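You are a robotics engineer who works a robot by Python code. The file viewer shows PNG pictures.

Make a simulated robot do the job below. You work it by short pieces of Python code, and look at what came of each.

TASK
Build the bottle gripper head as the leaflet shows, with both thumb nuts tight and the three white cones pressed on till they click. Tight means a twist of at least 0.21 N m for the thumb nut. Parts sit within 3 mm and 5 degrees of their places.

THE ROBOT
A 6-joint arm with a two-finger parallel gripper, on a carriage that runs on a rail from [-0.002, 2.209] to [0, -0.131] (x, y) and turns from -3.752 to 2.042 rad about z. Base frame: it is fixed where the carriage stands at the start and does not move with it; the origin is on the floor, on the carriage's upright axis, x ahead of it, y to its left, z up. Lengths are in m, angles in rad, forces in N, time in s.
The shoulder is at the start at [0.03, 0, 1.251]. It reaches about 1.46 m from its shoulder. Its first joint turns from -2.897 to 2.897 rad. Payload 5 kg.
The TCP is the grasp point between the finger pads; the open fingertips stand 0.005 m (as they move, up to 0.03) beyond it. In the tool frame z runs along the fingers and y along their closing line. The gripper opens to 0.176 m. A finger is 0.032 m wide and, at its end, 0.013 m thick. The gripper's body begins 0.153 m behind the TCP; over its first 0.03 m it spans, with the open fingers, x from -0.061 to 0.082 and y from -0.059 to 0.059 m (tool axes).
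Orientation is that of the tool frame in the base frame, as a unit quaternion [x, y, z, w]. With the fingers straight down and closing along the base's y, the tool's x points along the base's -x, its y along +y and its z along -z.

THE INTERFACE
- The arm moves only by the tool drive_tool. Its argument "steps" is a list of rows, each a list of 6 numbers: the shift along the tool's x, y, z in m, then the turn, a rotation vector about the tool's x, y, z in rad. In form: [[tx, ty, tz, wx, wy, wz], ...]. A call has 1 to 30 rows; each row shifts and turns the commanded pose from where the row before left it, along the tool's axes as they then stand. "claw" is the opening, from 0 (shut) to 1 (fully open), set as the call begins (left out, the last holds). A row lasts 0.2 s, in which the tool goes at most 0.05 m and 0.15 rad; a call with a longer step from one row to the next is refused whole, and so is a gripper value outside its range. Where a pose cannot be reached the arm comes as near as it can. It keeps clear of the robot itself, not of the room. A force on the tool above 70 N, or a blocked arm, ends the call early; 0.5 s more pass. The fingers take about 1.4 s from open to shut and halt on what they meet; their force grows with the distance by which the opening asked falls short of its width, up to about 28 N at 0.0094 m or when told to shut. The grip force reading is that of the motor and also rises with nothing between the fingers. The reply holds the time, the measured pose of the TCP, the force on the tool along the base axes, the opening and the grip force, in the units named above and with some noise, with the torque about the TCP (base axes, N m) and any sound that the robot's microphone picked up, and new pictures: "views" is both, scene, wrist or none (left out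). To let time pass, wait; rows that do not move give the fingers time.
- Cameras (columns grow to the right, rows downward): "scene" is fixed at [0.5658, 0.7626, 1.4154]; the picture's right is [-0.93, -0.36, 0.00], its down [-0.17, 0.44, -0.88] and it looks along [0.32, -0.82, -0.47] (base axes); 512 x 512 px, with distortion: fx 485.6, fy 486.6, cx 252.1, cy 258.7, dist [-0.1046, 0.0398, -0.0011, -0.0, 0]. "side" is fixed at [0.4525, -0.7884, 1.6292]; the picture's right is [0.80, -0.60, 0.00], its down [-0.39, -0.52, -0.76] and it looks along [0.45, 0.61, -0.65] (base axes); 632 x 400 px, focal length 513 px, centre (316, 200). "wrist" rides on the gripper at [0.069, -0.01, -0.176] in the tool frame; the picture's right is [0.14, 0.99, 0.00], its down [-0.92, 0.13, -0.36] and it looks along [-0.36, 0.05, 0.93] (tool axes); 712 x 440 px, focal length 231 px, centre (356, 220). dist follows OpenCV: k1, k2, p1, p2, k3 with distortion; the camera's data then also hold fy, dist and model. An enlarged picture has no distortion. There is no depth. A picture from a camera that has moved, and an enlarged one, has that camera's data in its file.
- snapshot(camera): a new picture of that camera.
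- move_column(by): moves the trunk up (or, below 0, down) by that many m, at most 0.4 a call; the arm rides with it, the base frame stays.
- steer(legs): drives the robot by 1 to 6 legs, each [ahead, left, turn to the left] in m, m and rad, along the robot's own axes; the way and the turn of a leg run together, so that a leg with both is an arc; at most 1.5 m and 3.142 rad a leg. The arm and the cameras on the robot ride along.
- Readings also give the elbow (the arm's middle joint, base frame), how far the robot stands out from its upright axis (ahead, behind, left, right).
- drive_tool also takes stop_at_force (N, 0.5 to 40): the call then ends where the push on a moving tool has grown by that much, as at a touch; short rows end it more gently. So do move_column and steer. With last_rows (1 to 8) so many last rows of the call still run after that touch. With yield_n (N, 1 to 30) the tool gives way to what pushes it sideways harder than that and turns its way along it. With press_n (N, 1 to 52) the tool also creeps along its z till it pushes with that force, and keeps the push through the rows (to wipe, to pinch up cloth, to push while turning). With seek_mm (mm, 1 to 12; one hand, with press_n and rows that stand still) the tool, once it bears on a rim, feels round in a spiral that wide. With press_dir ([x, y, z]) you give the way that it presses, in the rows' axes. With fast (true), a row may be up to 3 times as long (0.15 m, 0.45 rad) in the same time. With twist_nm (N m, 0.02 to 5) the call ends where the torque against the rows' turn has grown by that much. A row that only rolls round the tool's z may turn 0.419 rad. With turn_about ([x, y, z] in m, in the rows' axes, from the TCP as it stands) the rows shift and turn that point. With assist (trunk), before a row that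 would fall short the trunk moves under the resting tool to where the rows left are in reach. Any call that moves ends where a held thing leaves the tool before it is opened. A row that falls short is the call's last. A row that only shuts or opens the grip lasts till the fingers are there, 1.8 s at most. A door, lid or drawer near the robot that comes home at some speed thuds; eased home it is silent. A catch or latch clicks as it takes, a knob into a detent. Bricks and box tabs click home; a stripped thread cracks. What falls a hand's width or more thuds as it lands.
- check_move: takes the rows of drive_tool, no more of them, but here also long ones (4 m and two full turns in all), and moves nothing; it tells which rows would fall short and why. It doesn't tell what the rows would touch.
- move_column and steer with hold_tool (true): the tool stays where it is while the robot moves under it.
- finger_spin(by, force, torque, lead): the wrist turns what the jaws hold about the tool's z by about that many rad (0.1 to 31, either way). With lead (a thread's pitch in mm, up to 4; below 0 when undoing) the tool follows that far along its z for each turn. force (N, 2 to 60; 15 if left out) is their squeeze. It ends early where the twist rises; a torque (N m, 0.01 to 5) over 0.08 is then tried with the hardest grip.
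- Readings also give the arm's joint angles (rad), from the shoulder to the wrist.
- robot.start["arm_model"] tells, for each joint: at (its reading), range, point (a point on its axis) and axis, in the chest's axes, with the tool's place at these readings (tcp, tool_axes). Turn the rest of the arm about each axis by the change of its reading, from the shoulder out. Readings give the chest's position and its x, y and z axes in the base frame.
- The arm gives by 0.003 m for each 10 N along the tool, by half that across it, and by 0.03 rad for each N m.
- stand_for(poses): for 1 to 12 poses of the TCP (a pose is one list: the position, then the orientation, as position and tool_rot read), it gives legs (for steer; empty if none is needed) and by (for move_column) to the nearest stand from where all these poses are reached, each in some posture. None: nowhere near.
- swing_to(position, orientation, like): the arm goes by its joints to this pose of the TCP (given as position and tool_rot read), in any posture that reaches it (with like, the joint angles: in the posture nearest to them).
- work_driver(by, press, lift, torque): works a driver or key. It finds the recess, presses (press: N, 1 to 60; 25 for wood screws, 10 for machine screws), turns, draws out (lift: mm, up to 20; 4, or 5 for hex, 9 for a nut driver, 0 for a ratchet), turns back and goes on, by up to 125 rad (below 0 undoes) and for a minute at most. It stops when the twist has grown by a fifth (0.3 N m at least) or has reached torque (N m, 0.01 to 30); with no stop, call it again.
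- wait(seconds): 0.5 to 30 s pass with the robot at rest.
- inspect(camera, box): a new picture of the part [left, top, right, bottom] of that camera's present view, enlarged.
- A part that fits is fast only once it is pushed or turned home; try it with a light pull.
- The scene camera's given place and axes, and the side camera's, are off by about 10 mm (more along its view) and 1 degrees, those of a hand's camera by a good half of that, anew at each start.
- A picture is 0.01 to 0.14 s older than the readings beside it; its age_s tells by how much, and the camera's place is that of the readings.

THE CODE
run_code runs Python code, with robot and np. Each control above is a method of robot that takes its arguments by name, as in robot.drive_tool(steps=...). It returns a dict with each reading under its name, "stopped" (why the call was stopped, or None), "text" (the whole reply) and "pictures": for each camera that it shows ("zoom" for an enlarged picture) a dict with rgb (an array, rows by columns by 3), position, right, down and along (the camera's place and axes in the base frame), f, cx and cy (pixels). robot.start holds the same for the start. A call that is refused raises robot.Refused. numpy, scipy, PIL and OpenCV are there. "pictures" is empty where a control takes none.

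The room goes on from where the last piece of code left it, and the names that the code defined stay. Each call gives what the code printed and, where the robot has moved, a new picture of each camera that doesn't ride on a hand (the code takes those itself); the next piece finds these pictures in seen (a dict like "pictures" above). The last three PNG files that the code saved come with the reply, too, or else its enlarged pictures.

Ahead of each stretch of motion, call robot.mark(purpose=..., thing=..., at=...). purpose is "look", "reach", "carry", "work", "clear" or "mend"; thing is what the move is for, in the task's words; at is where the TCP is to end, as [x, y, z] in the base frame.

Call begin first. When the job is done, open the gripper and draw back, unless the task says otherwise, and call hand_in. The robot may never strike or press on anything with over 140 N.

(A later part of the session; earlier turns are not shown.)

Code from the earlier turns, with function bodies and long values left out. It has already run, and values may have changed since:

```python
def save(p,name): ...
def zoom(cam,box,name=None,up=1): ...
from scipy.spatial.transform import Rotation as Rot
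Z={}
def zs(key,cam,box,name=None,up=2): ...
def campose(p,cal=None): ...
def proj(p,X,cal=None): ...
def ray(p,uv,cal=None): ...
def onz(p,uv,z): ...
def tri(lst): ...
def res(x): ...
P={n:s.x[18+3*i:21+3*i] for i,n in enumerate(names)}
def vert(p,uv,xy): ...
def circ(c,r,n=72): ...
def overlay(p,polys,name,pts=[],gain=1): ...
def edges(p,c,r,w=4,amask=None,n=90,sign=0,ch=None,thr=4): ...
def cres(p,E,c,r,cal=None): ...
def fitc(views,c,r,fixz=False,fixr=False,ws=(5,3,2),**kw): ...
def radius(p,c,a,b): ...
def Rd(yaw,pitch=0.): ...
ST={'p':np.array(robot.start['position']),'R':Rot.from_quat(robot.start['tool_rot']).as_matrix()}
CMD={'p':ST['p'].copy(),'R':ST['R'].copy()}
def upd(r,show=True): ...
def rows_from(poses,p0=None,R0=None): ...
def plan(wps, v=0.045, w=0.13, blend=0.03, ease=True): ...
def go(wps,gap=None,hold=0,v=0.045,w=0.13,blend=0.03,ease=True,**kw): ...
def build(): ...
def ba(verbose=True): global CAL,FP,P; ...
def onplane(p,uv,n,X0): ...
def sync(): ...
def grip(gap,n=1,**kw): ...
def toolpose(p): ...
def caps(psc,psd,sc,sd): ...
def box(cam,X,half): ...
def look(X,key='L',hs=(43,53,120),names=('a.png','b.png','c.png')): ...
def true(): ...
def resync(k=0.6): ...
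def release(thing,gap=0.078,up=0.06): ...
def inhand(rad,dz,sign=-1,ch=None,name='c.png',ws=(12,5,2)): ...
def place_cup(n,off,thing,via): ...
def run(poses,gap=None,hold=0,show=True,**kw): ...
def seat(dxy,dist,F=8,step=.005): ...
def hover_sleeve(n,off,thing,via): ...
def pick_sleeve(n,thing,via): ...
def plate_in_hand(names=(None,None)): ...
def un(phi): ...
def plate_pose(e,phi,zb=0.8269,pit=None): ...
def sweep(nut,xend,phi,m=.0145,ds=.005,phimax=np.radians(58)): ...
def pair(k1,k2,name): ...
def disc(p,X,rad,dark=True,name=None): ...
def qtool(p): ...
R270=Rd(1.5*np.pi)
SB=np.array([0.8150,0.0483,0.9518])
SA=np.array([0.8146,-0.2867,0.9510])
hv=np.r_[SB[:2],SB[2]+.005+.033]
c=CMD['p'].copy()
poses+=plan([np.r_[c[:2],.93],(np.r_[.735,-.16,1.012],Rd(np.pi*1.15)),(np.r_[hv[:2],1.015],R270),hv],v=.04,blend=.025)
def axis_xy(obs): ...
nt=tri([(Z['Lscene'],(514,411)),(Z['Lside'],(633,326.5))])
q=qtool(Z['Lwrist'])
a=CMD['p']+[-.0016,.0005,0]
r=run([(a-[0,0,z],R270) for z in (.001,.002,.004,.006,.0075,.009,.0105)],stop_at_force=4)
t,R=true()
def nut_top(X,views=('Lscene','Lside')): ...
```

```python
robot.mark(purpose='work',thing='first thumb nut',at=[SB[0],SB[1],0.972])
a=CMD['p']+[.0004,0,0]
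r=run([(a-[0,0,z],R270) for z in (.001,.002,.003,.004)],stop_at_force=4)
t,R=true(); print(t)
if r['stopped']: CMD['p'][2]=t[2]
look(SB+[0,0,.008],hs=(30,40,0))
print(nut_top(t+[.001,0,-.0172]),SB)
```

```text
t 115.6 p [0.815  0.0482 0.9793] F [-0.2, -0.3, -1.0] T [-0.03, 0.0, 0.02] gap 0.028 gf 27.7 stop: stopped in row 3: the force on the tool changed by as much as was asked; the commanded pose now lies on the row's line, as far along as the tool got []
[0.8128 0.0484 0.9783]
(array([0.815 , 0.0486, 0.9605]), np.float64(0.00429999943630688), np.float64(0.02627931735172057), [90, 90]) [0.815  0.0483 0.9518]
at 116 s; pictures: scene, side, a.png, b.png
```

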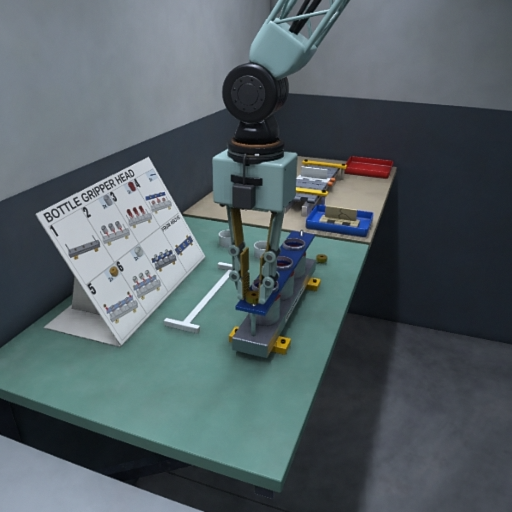

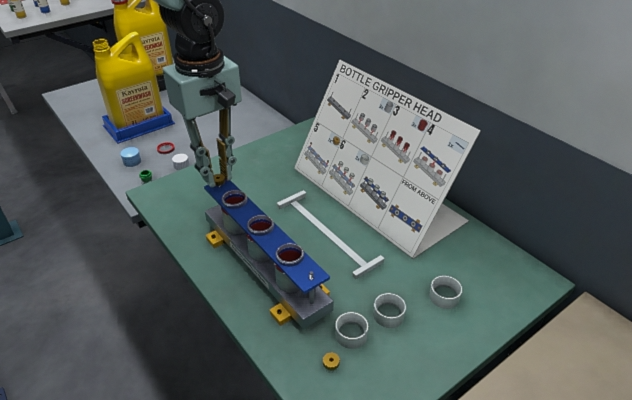

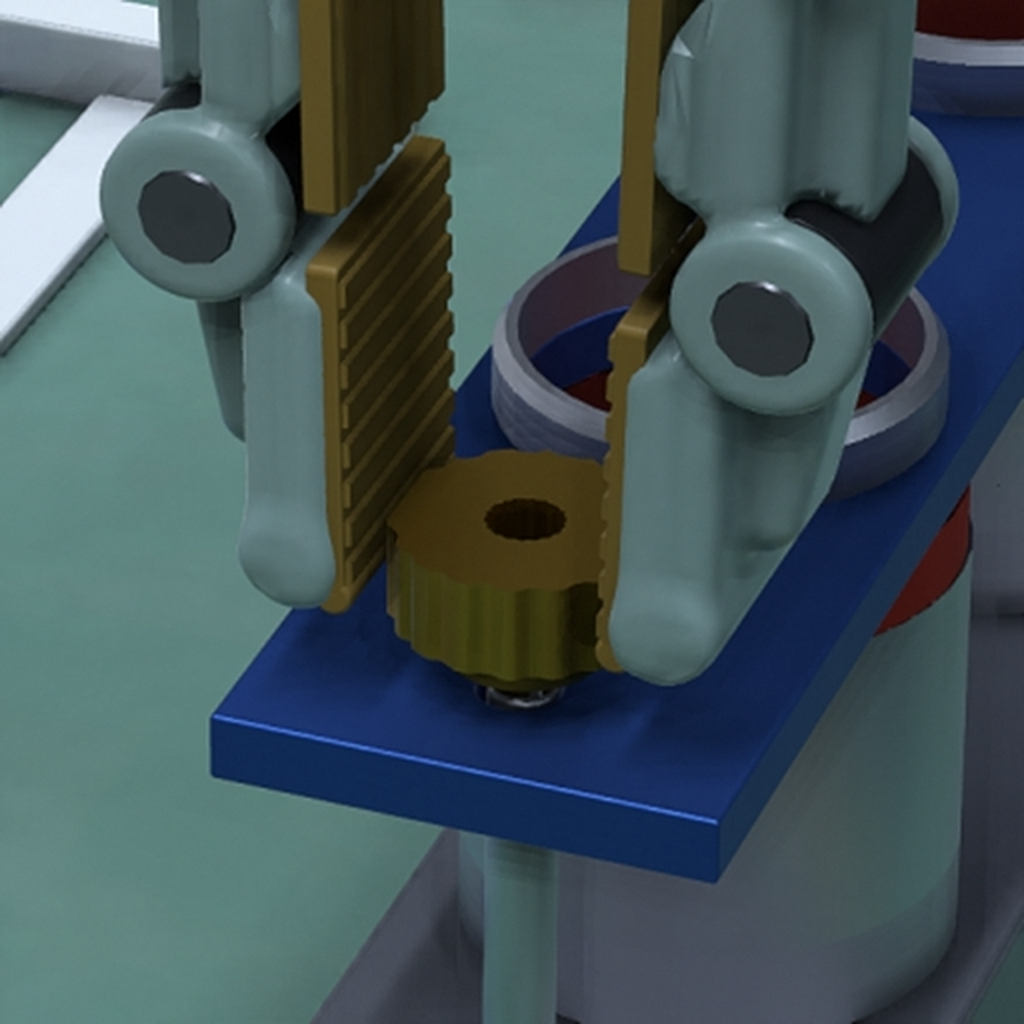

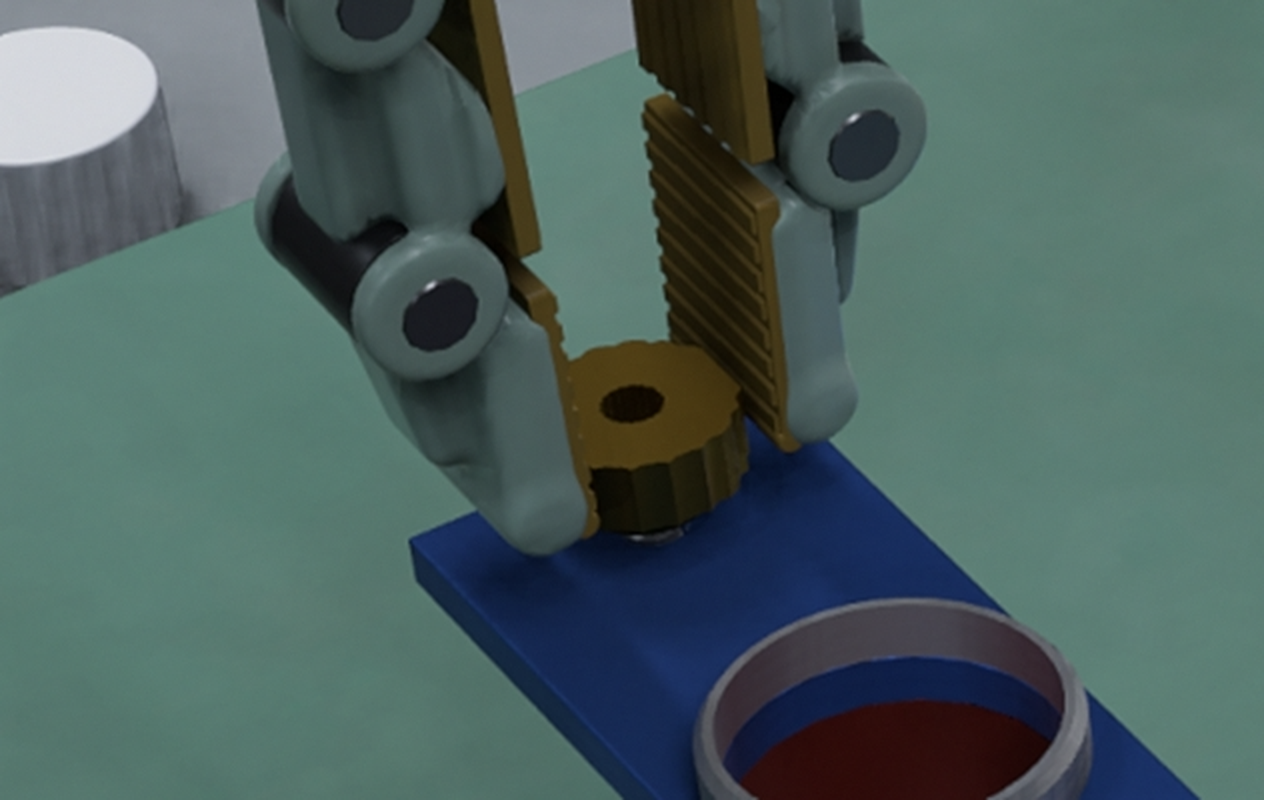

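```python
def turn(ang,pre=0.,lead=.00125,step=.418,**kw):
    n=int(np.ceil(abs(ang)/step)); da=ang/n; poses=[]; p=CMD['p'].copy(); R=CMD['R'].copy()
    if pre: p=p-[0,0,pre]; poses.append((p.copy(),R))
    for i in range(n):
        p=p-[0,0,lead*da/(2*np.pi)]; R=R@Rot.from_rotvec([0,0,da]).as_matrix(); poses.append((p.copy(),R))
    return run(poses,**kw)
try:
    r=turn(4.1,pre=.0012,twist_nm=.15)
except robot.Refused as e:
    print('refused',e)
print(ST['r']['text'])
look(SB+[0,0,.008],hs=(30,40,60))
print(nut_top(np.r_[SB[:2],.9595]))
```

```text
t 119.0 p [0.8144 0.0482 0.9771] F [0.9, -0.1, 2.1] T [0.07, -0.01, -0.02] gap 0.028 gf 27.8 stop: None []
time_s: 119.0
position: [0.8144, 0.0482, 0.9771]
tool_rot: [0.955, 0.296, -0.001, 0.0]
ft_force: [0.9, -0.1, 2.1]
ft_torque: [0.07, -0.01, -0.02]
finger_gap: 0.028
finger_force: 27.8
joint angles: [-0.061, 0.785, 0.0, 1.777, -0.002, 0.581, 2.602]
elbow: [0.5184, 0.03, 1.6802]
joints allow a turn about the tool's z of: [0.349, -5.585]
trunk travel left (down, up): [-0.218, 0.132]
robot x, y, heading: [-0.0004, -0.0018, 0.001]
stands out: [0.887, 0.247, 2.439, 0.361]
chest position: [-0.0004, -0.0015, 1.2511]
chest axes: [[1.0, 0.0, 0.0001], [0.0, 1.0, -0.0001], [-0.0001, 0.0001, 1.0]]
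(array([0.8152, 0.0492, 0.9592]), np.float64(0.004300000088896496), np.float64(0.04748688667974288), [0, 90])
at 119 s; pictures: scene, side, a.png, b.png, c.png
```

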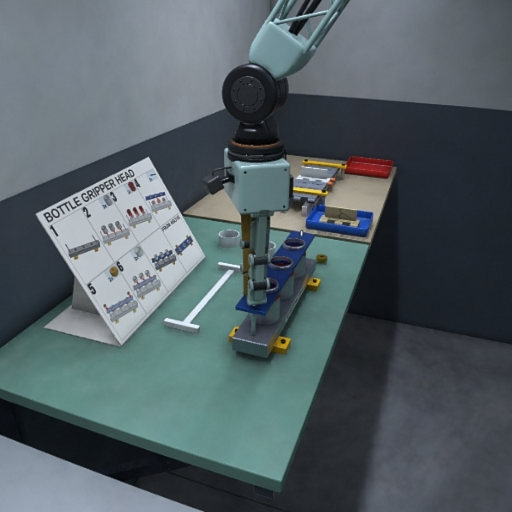

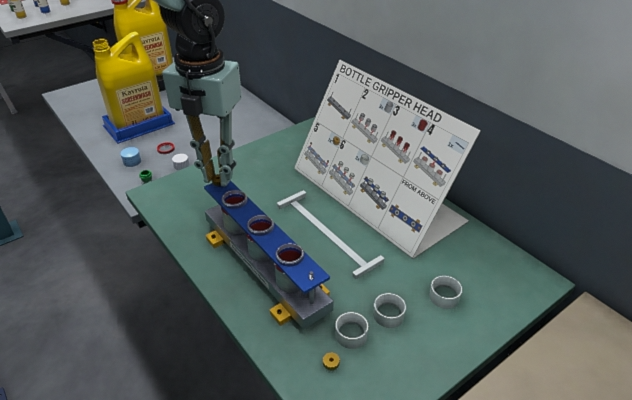

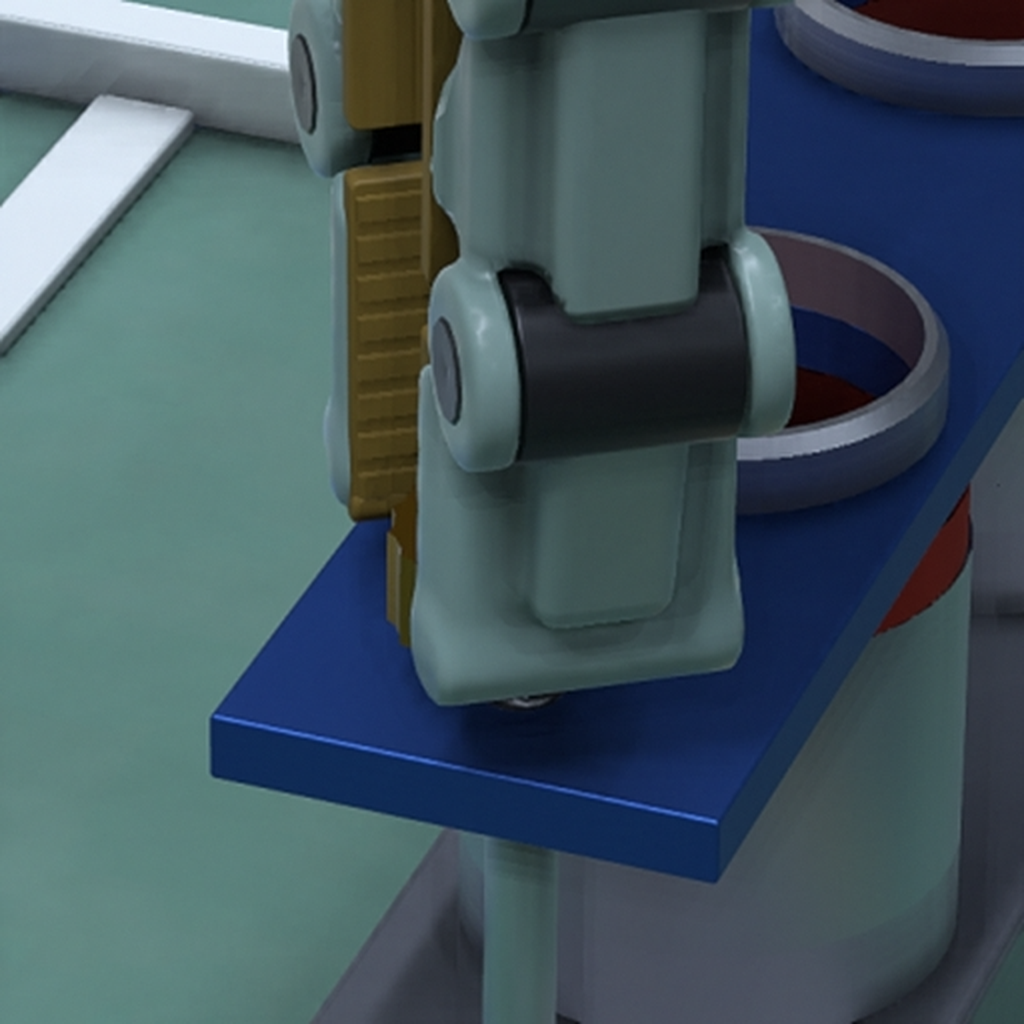

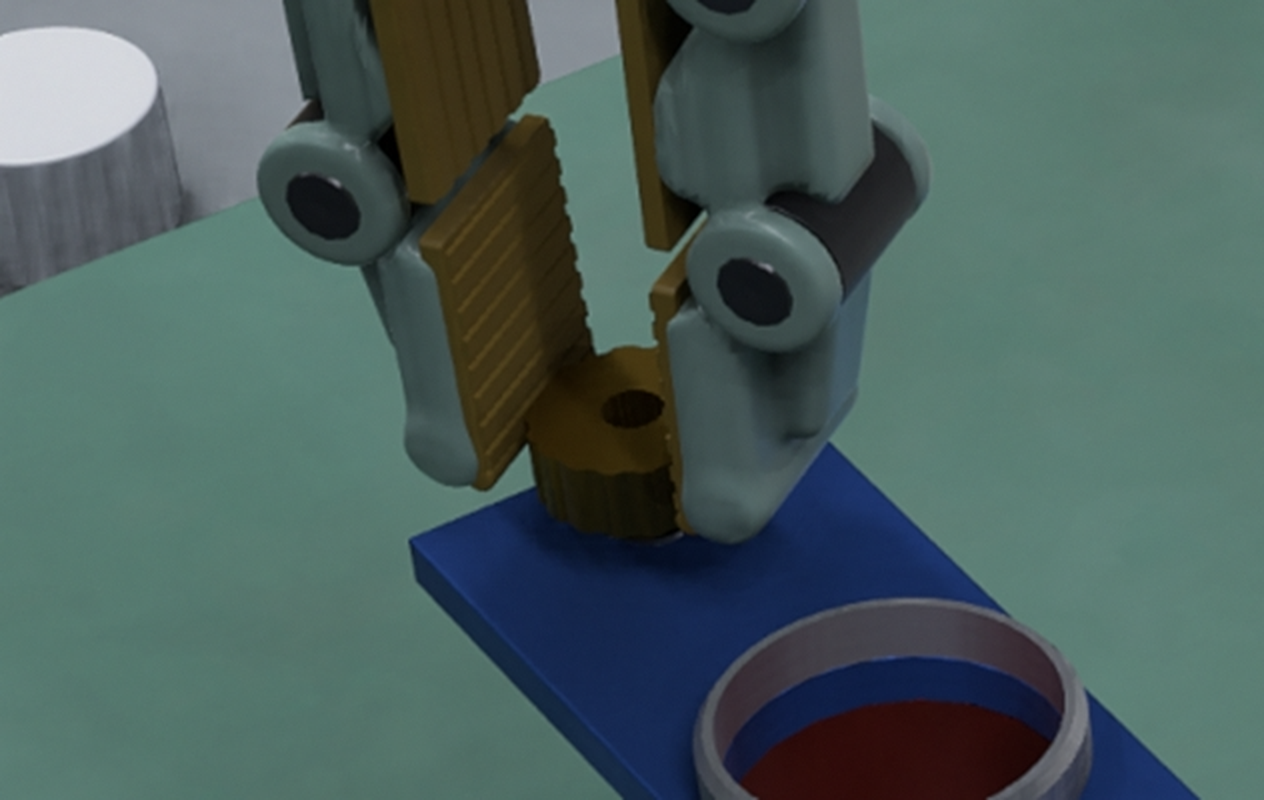

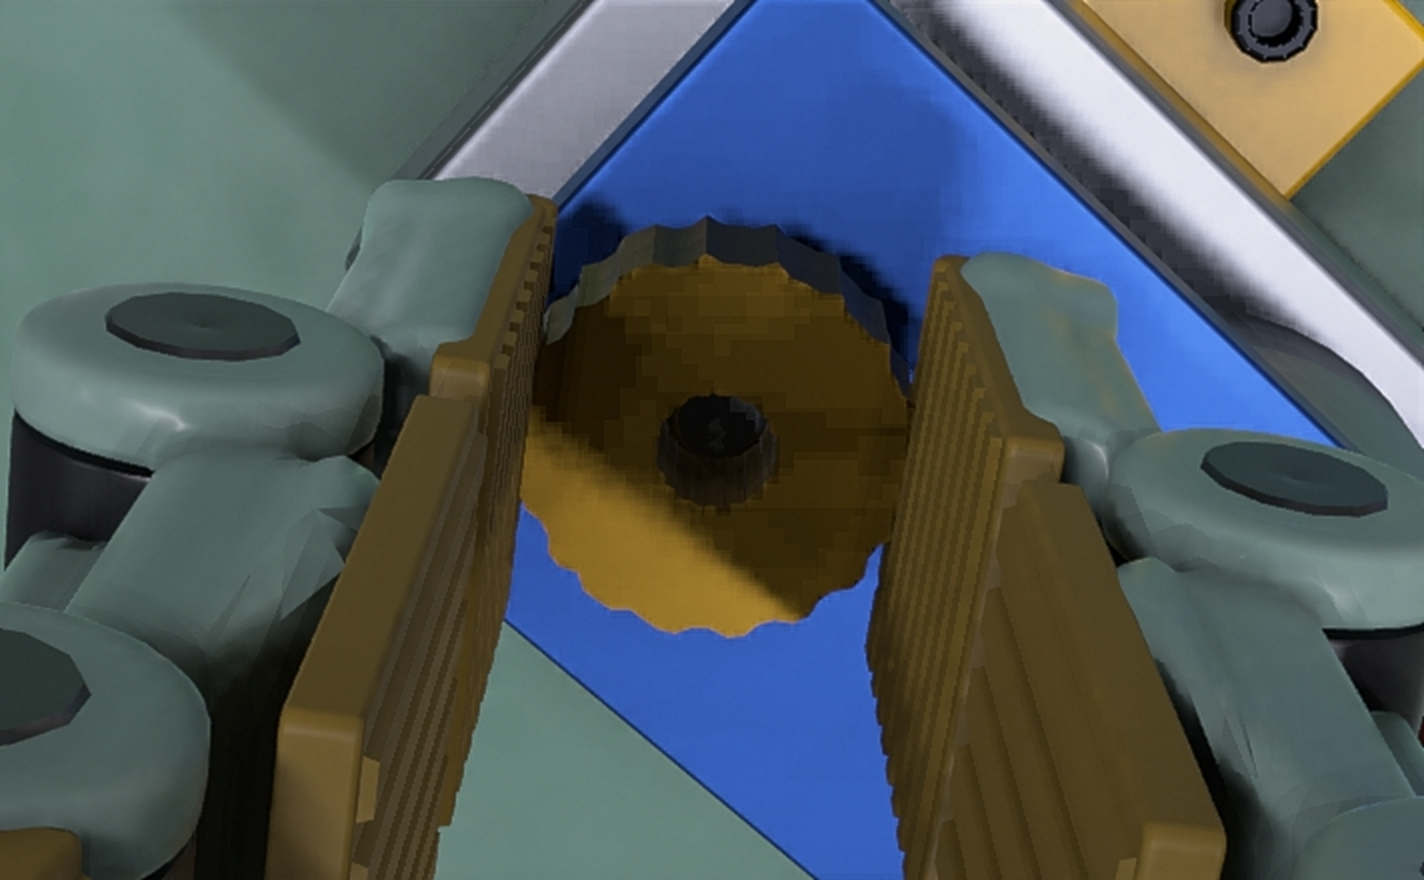

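```python
r=robot.finger_spin(by=31,force=15,torque=0.30,lead=1.25); upd(r,False); print(r['text'])
print(true())
look(SB+[0,0,.003],hs=(30,40,60))
print(nut_top(np.r_[SB[:2],.955]))
```

```text
time_s: 183.2
position: [0.8147, 0.0475, 0.9735]
tool_rot: [0.956, 0.292, 0.002, -0.007]
ft_force: [-0.4, -0.2, 0.3]
mean force: [0.12, 0.21, -0.16]
ft_torque: [0.0, 0.04, -0.03]
finger_gap: 0.0427
finger_force: 0.0
joint angles: [-0.056, 0.789, 0.0, 1.778, 0.023, 0.571, 2.587]
elbow: [0.5212, 0.0264, 1.6785]
trunk travel left (down, up): [-0.218, 0.132]
robot x, y, heading: [-0.0004, -0.0018, 0.001]
stands out: [0.888, 0.247, 2.439, 0.361]
chest position: [-0.0002, -0.0016, 1.2511]
chest axes: [[1.0, 0.0, 0.0], [0.0, 1.0, 0.0], [0.0, 0.0, 1.0]]
fingers rolled: 18.85
strokes: 7
(array([0.8159, 0.0486, 0.973 ]), array([[ 0.8302,  0.5575,  0.0012],
       [ 0.5575, -0.8301,  0.0128],
       [ 0.0081, -0.0099, -0.9999]]))
(array([0.8152, 0.0493, 0.9554]), np.float64(0.0043000002088357985), np.float64(0.05009090586708363), [41, 90])
at 183 s; pictures: scene, side, a.png, b.png, c.png
```

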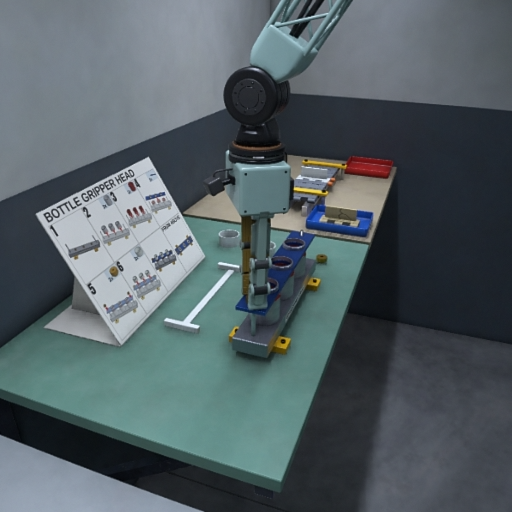

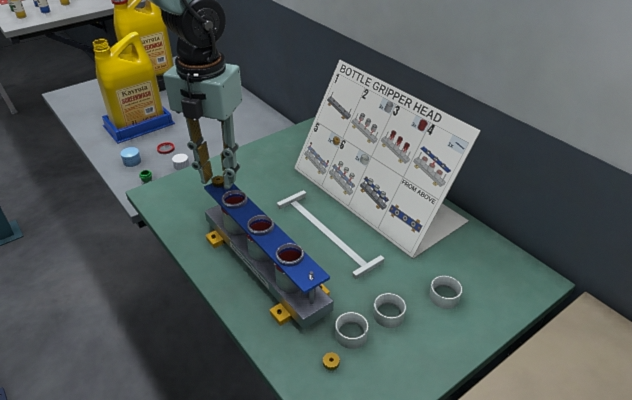

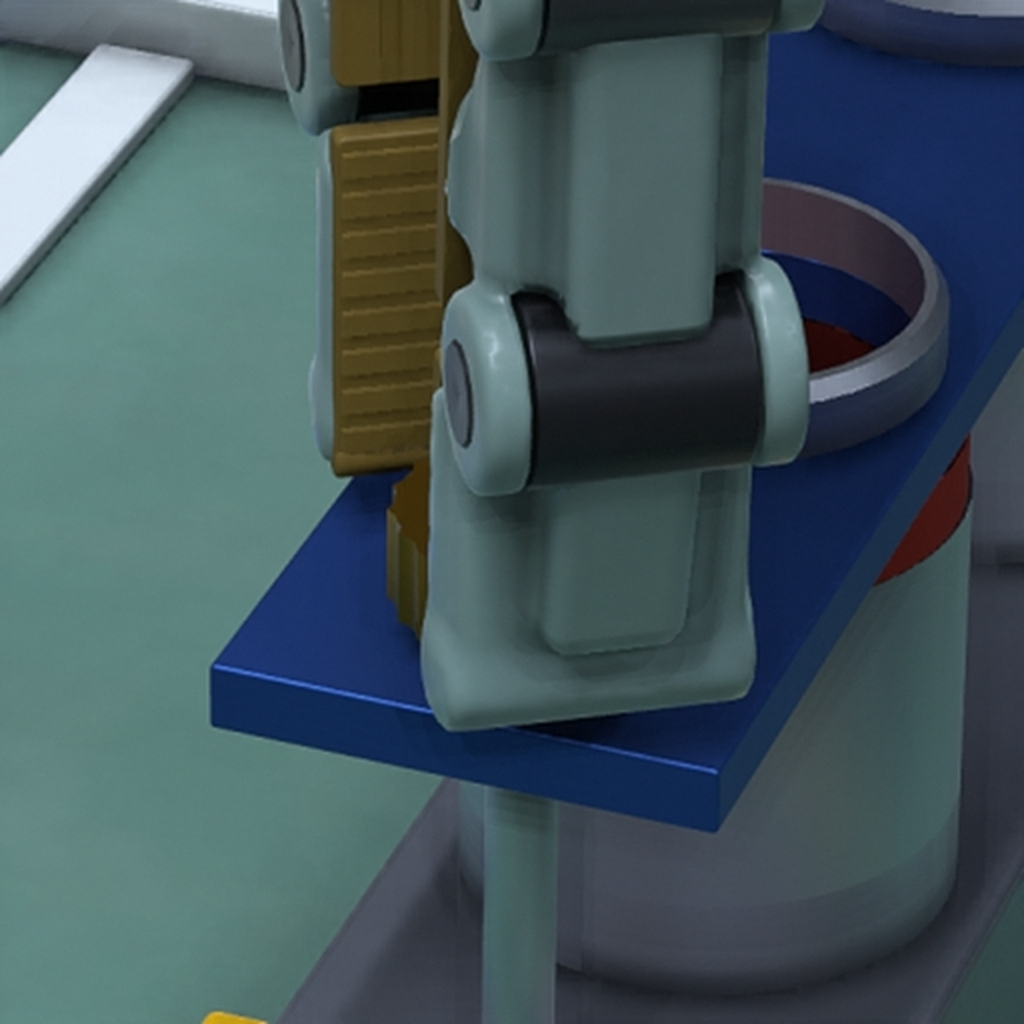

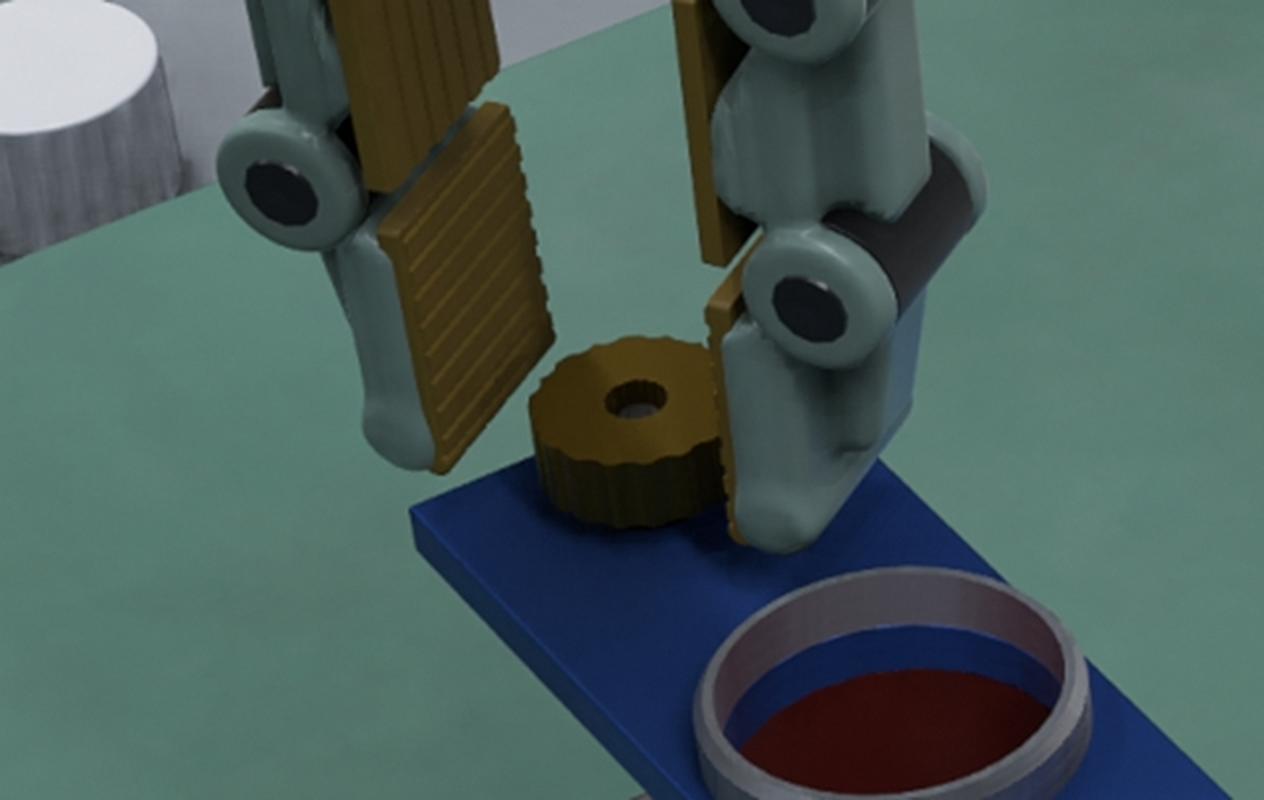

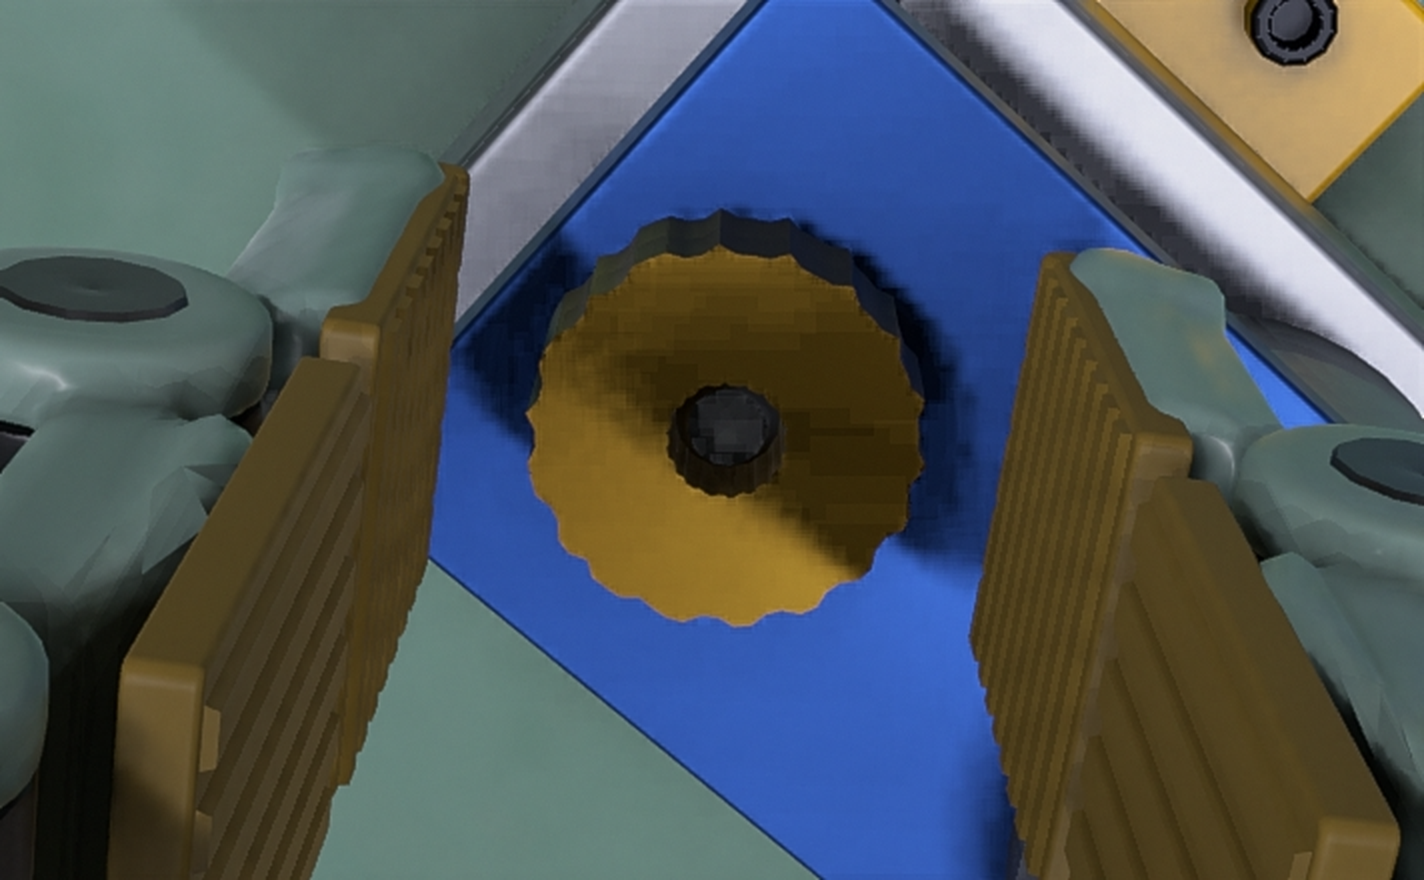

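```python
r=robot.finger_spin(by=12,force=15,torque=0.30,lead=1.25); upd(r,False); print(r['text'])
print(true())
look(SB+[0,0,.003],hs=(30,40,60))
print(nut_top(np.r_[SB[:2],.955]))
```

```text
time_s: 227.9
position: [0.8139, 0.0479, 0.9709]
tool_rot: [0.837, 0.547, 0.001, 0.0]
ft_force: [0.3, -0.3, -0.7]
mean force: [0.04, 0.28, -0.04]
ft_torque: [-0.03, -0.03, 0.02]
finger_gap: 0.0427
finger_force: 0.0
joint angles: [-0.059, 0.792, 0.0, 1.778, 0.003, 0.569, 2.042]
elbow: [0.5215, 0.0298, 1.6746]
trunk travel left (down, up): [-0.218, 0.132]
robot x, y, heading: [-0.0004, -0.0018, 0.001]
stands out: [0.885, 0.247, 2.439, 0.361]
chest position: [-0.0002, -0.0016, 1.2511]
chest axes: [[1.0, 0.0, 0.0], [0.0, 1.0, 0.0], [0.0, 0.0, 1.0]]
fingers rolled: 12.008
strokes: 5
(array([0.8133, 0.0479, 0.9691]), array([[ 0.4015,  0.9159, -0.0012],
       [ 0.9159, -0.4015,  0.0028],
       [ 0.002 , -0.0022, -1.    ]]))
(array([0.8149, 0.0486, 0.9535]), np.float64(0.004300018094864431), np.float64(0.06715522976445676), [90, 90])
at 228 s; pictures: scene, side, a.png, b.png, c.png
```

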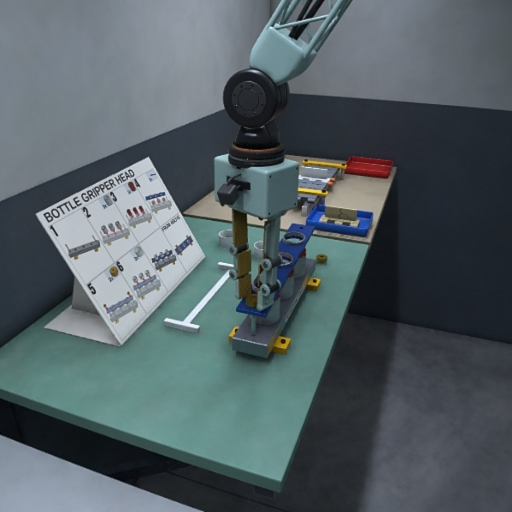

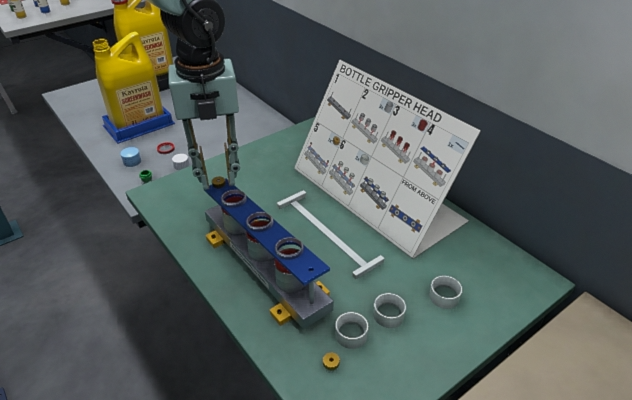

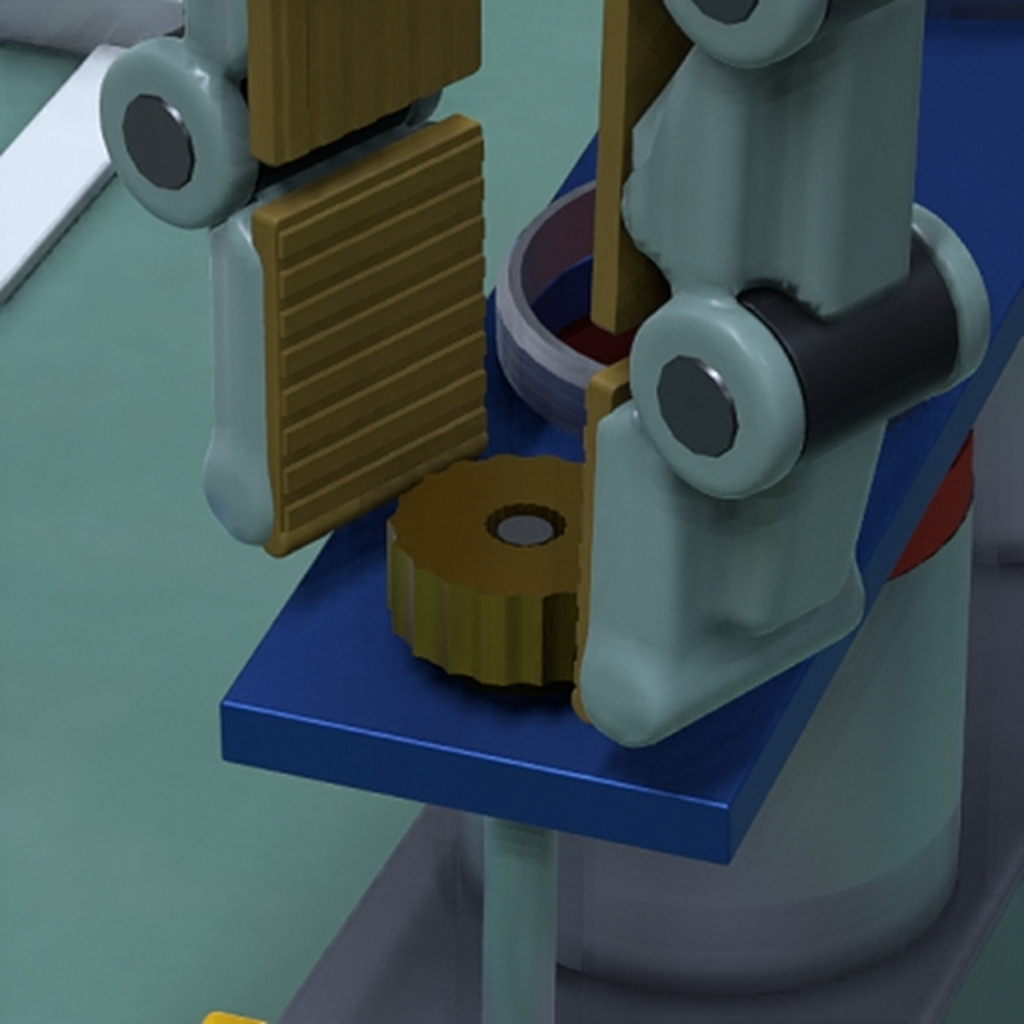

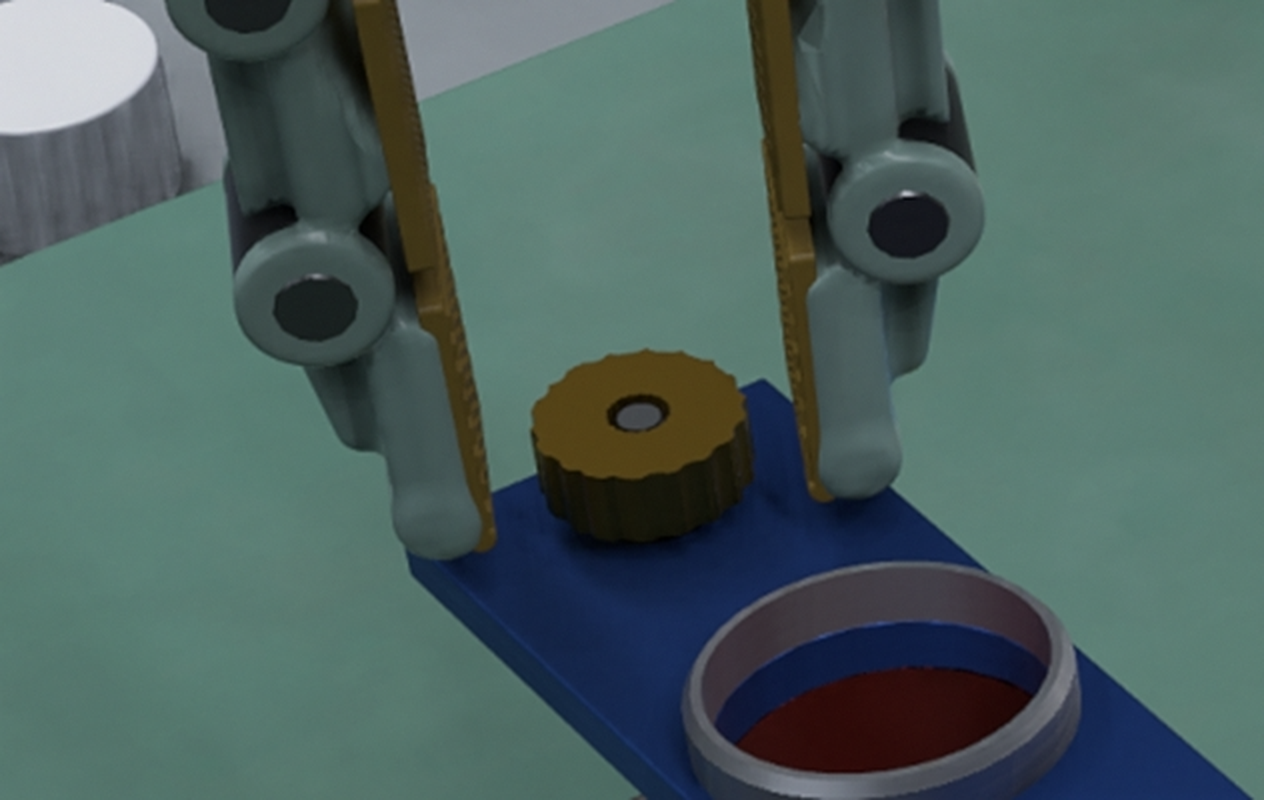

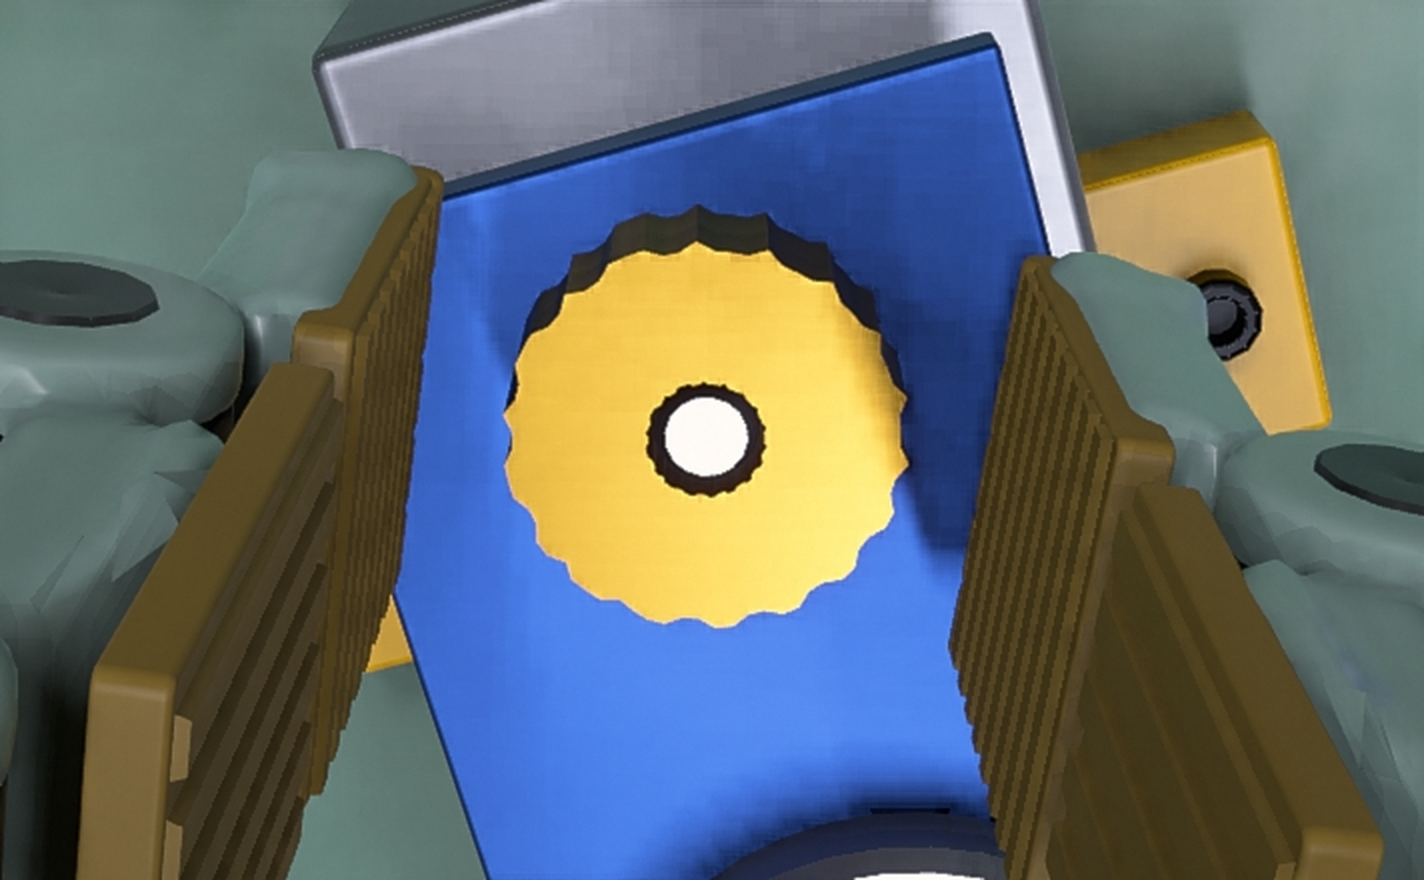

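```python
zs('A_sd','side',box('side',P['SA']+[0,.0,0],42),'a.png'); zs('A_sc','scene',box('scene',P['SA']+[0,0,0],30),'b.png'); zs('All','side',[190,160,400,335],'c.png')
```

```text
at 228 s; pictures: a.png, b.png, c.png
```

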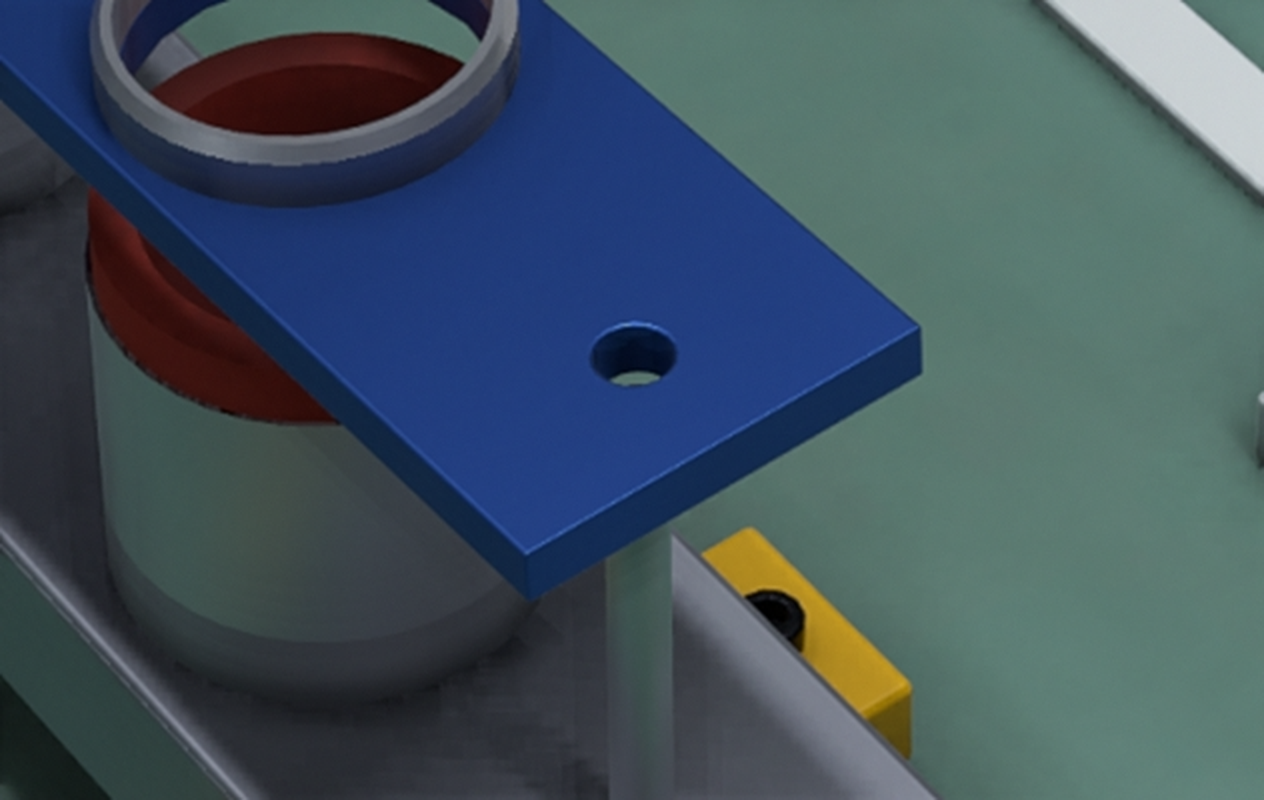

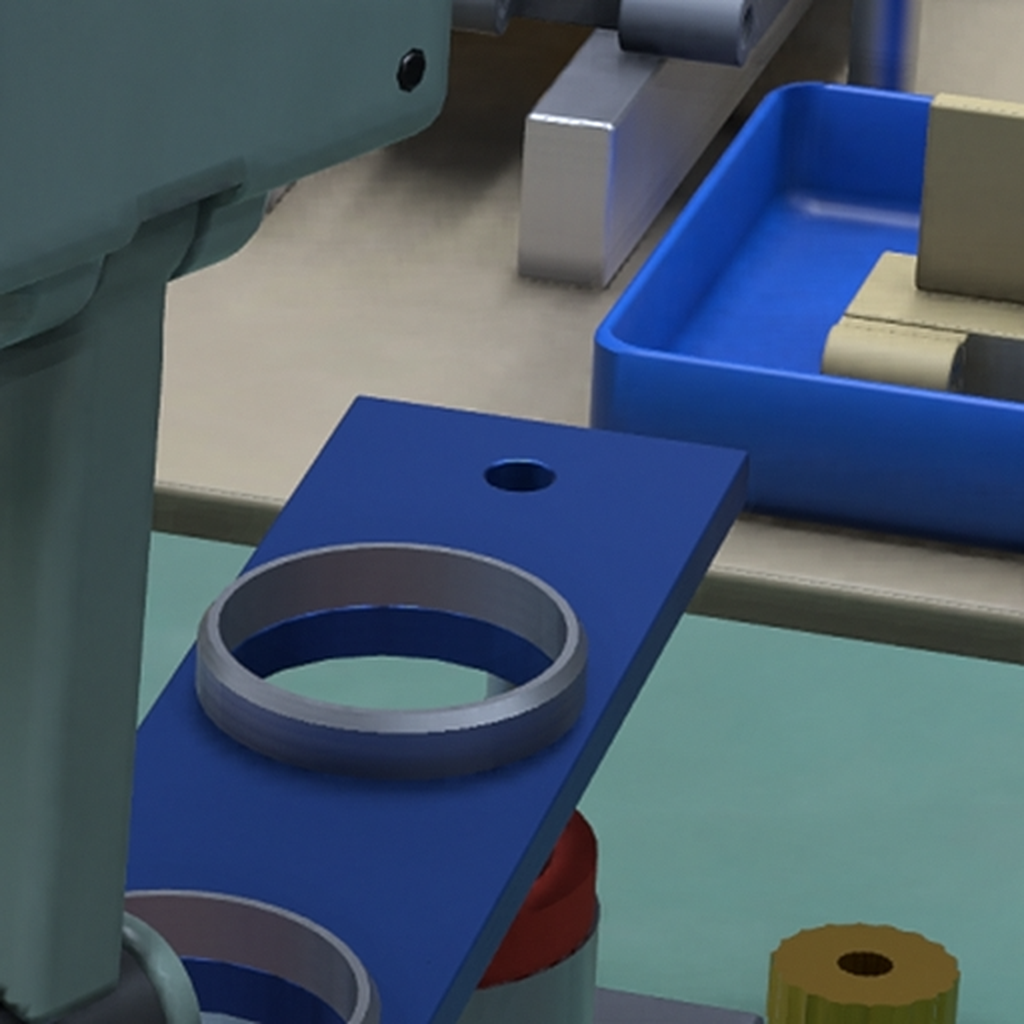

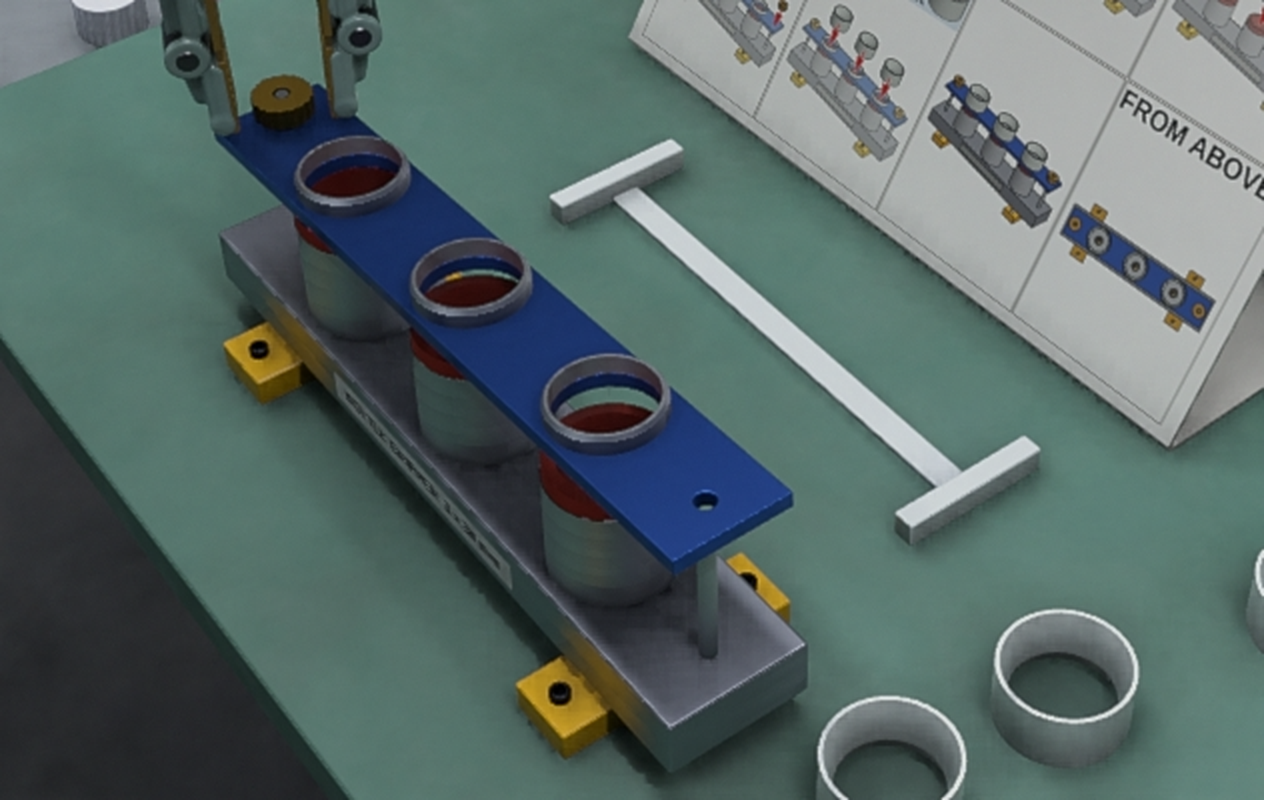

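```python
hA=tri([(Z['A_sd'],(633.5,353)),(Z['A_sc'],(520,475))]); print('hole A top',hA,SA)
cn=tri([(Z['A_sd'],(526,555)),(Z['A_sc'],(748,452))]); cf=tri([(Z['A_sd'],(920,326)),(Z['A_sc'],(358,396))]); print(cn,cf)
bn=onz(Z['Lscene'],(729,803),.936); bf=onz(Z['Lscene'],(221,702),.936); print(bn,bf)
tilt=(hA[2]-.9375)/.335; print(tilt,'hole bottom',hA+[0,-tilt*.008,-.008])
t,R=true(); q=qtool(Z['Lwrist']); print('stud in tool',onz(q,(706,438),-.0163)*[1,-1,-1]*1e3, R@(onz(q,(706,438),-.0163)*[1,-1,-1]-[0,.00068,0])*1e3)
```

```text
hole A top [ 0.8153 -0.2853  0.9581] [ 0.8146 -0.2867  0.951 ]
[ 0.7867 -0.3032  0.9589] [ 0.8441 -0.3029  0.9588]
[0.7854 0.0664 0.936 ] [0.8426 0.0675 0.936 ]
0.06143160331242358 hole bottom [ 0.8153 -0.2858  0.9501]
stud in tool [ 0.8424  0.7396 16.3   ] [  0.3725   0.7925 -16.2984]
at 228 s; pictures: none, as the robot has not moved
```

```python
CMD['p'],CMD['R']=true()
yaw=np.arctan2(CMD['R'][1,0],CMD['R'][0,0])
robot.mark(purpose='mend',thing='first thumb nut',at=[SB[0],SB[1],0.973])
run([(CMD['p']+[.0004,.0007,.0012],Rd(yaw))],gap=0.024,hold=3)
r=turn(-4.75)
print(ST['r']['joint angles'])
def endA(names=('a.png','b.png')):
    zs('A_sd','side',box('side',P['SA']+[0,.0,0],42),names[0]); zs('A_sc','scene',box('scene',P['SA']+[0,0,0],30),names[1])
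endA(); zs('Lwrist','wrist',box('wrist',SB,60),'c.png')
```

```text
t 228.8 p [0.8148 0.048  0.9713] F [0.6, 1.7, -1.1] T [0.03, -0.04, -0.03] gap 0.028 gf 11.4 stop: None ['mean force: [0.04, 0.43, 0.22]']
t 232.3 p [0.8142 0.0483 0.9731] F [-1.3, -0.2, -0.4] T [-0.01, -0.09, -0.05] gap 0.0282 gf 11.6 stop: None []
[-0.063, 0.787, 0.0, 1.784, -0.005, 0.564, -2.702]
at 232 s; pictures: scene, side, a.png, b.png, c.png
```

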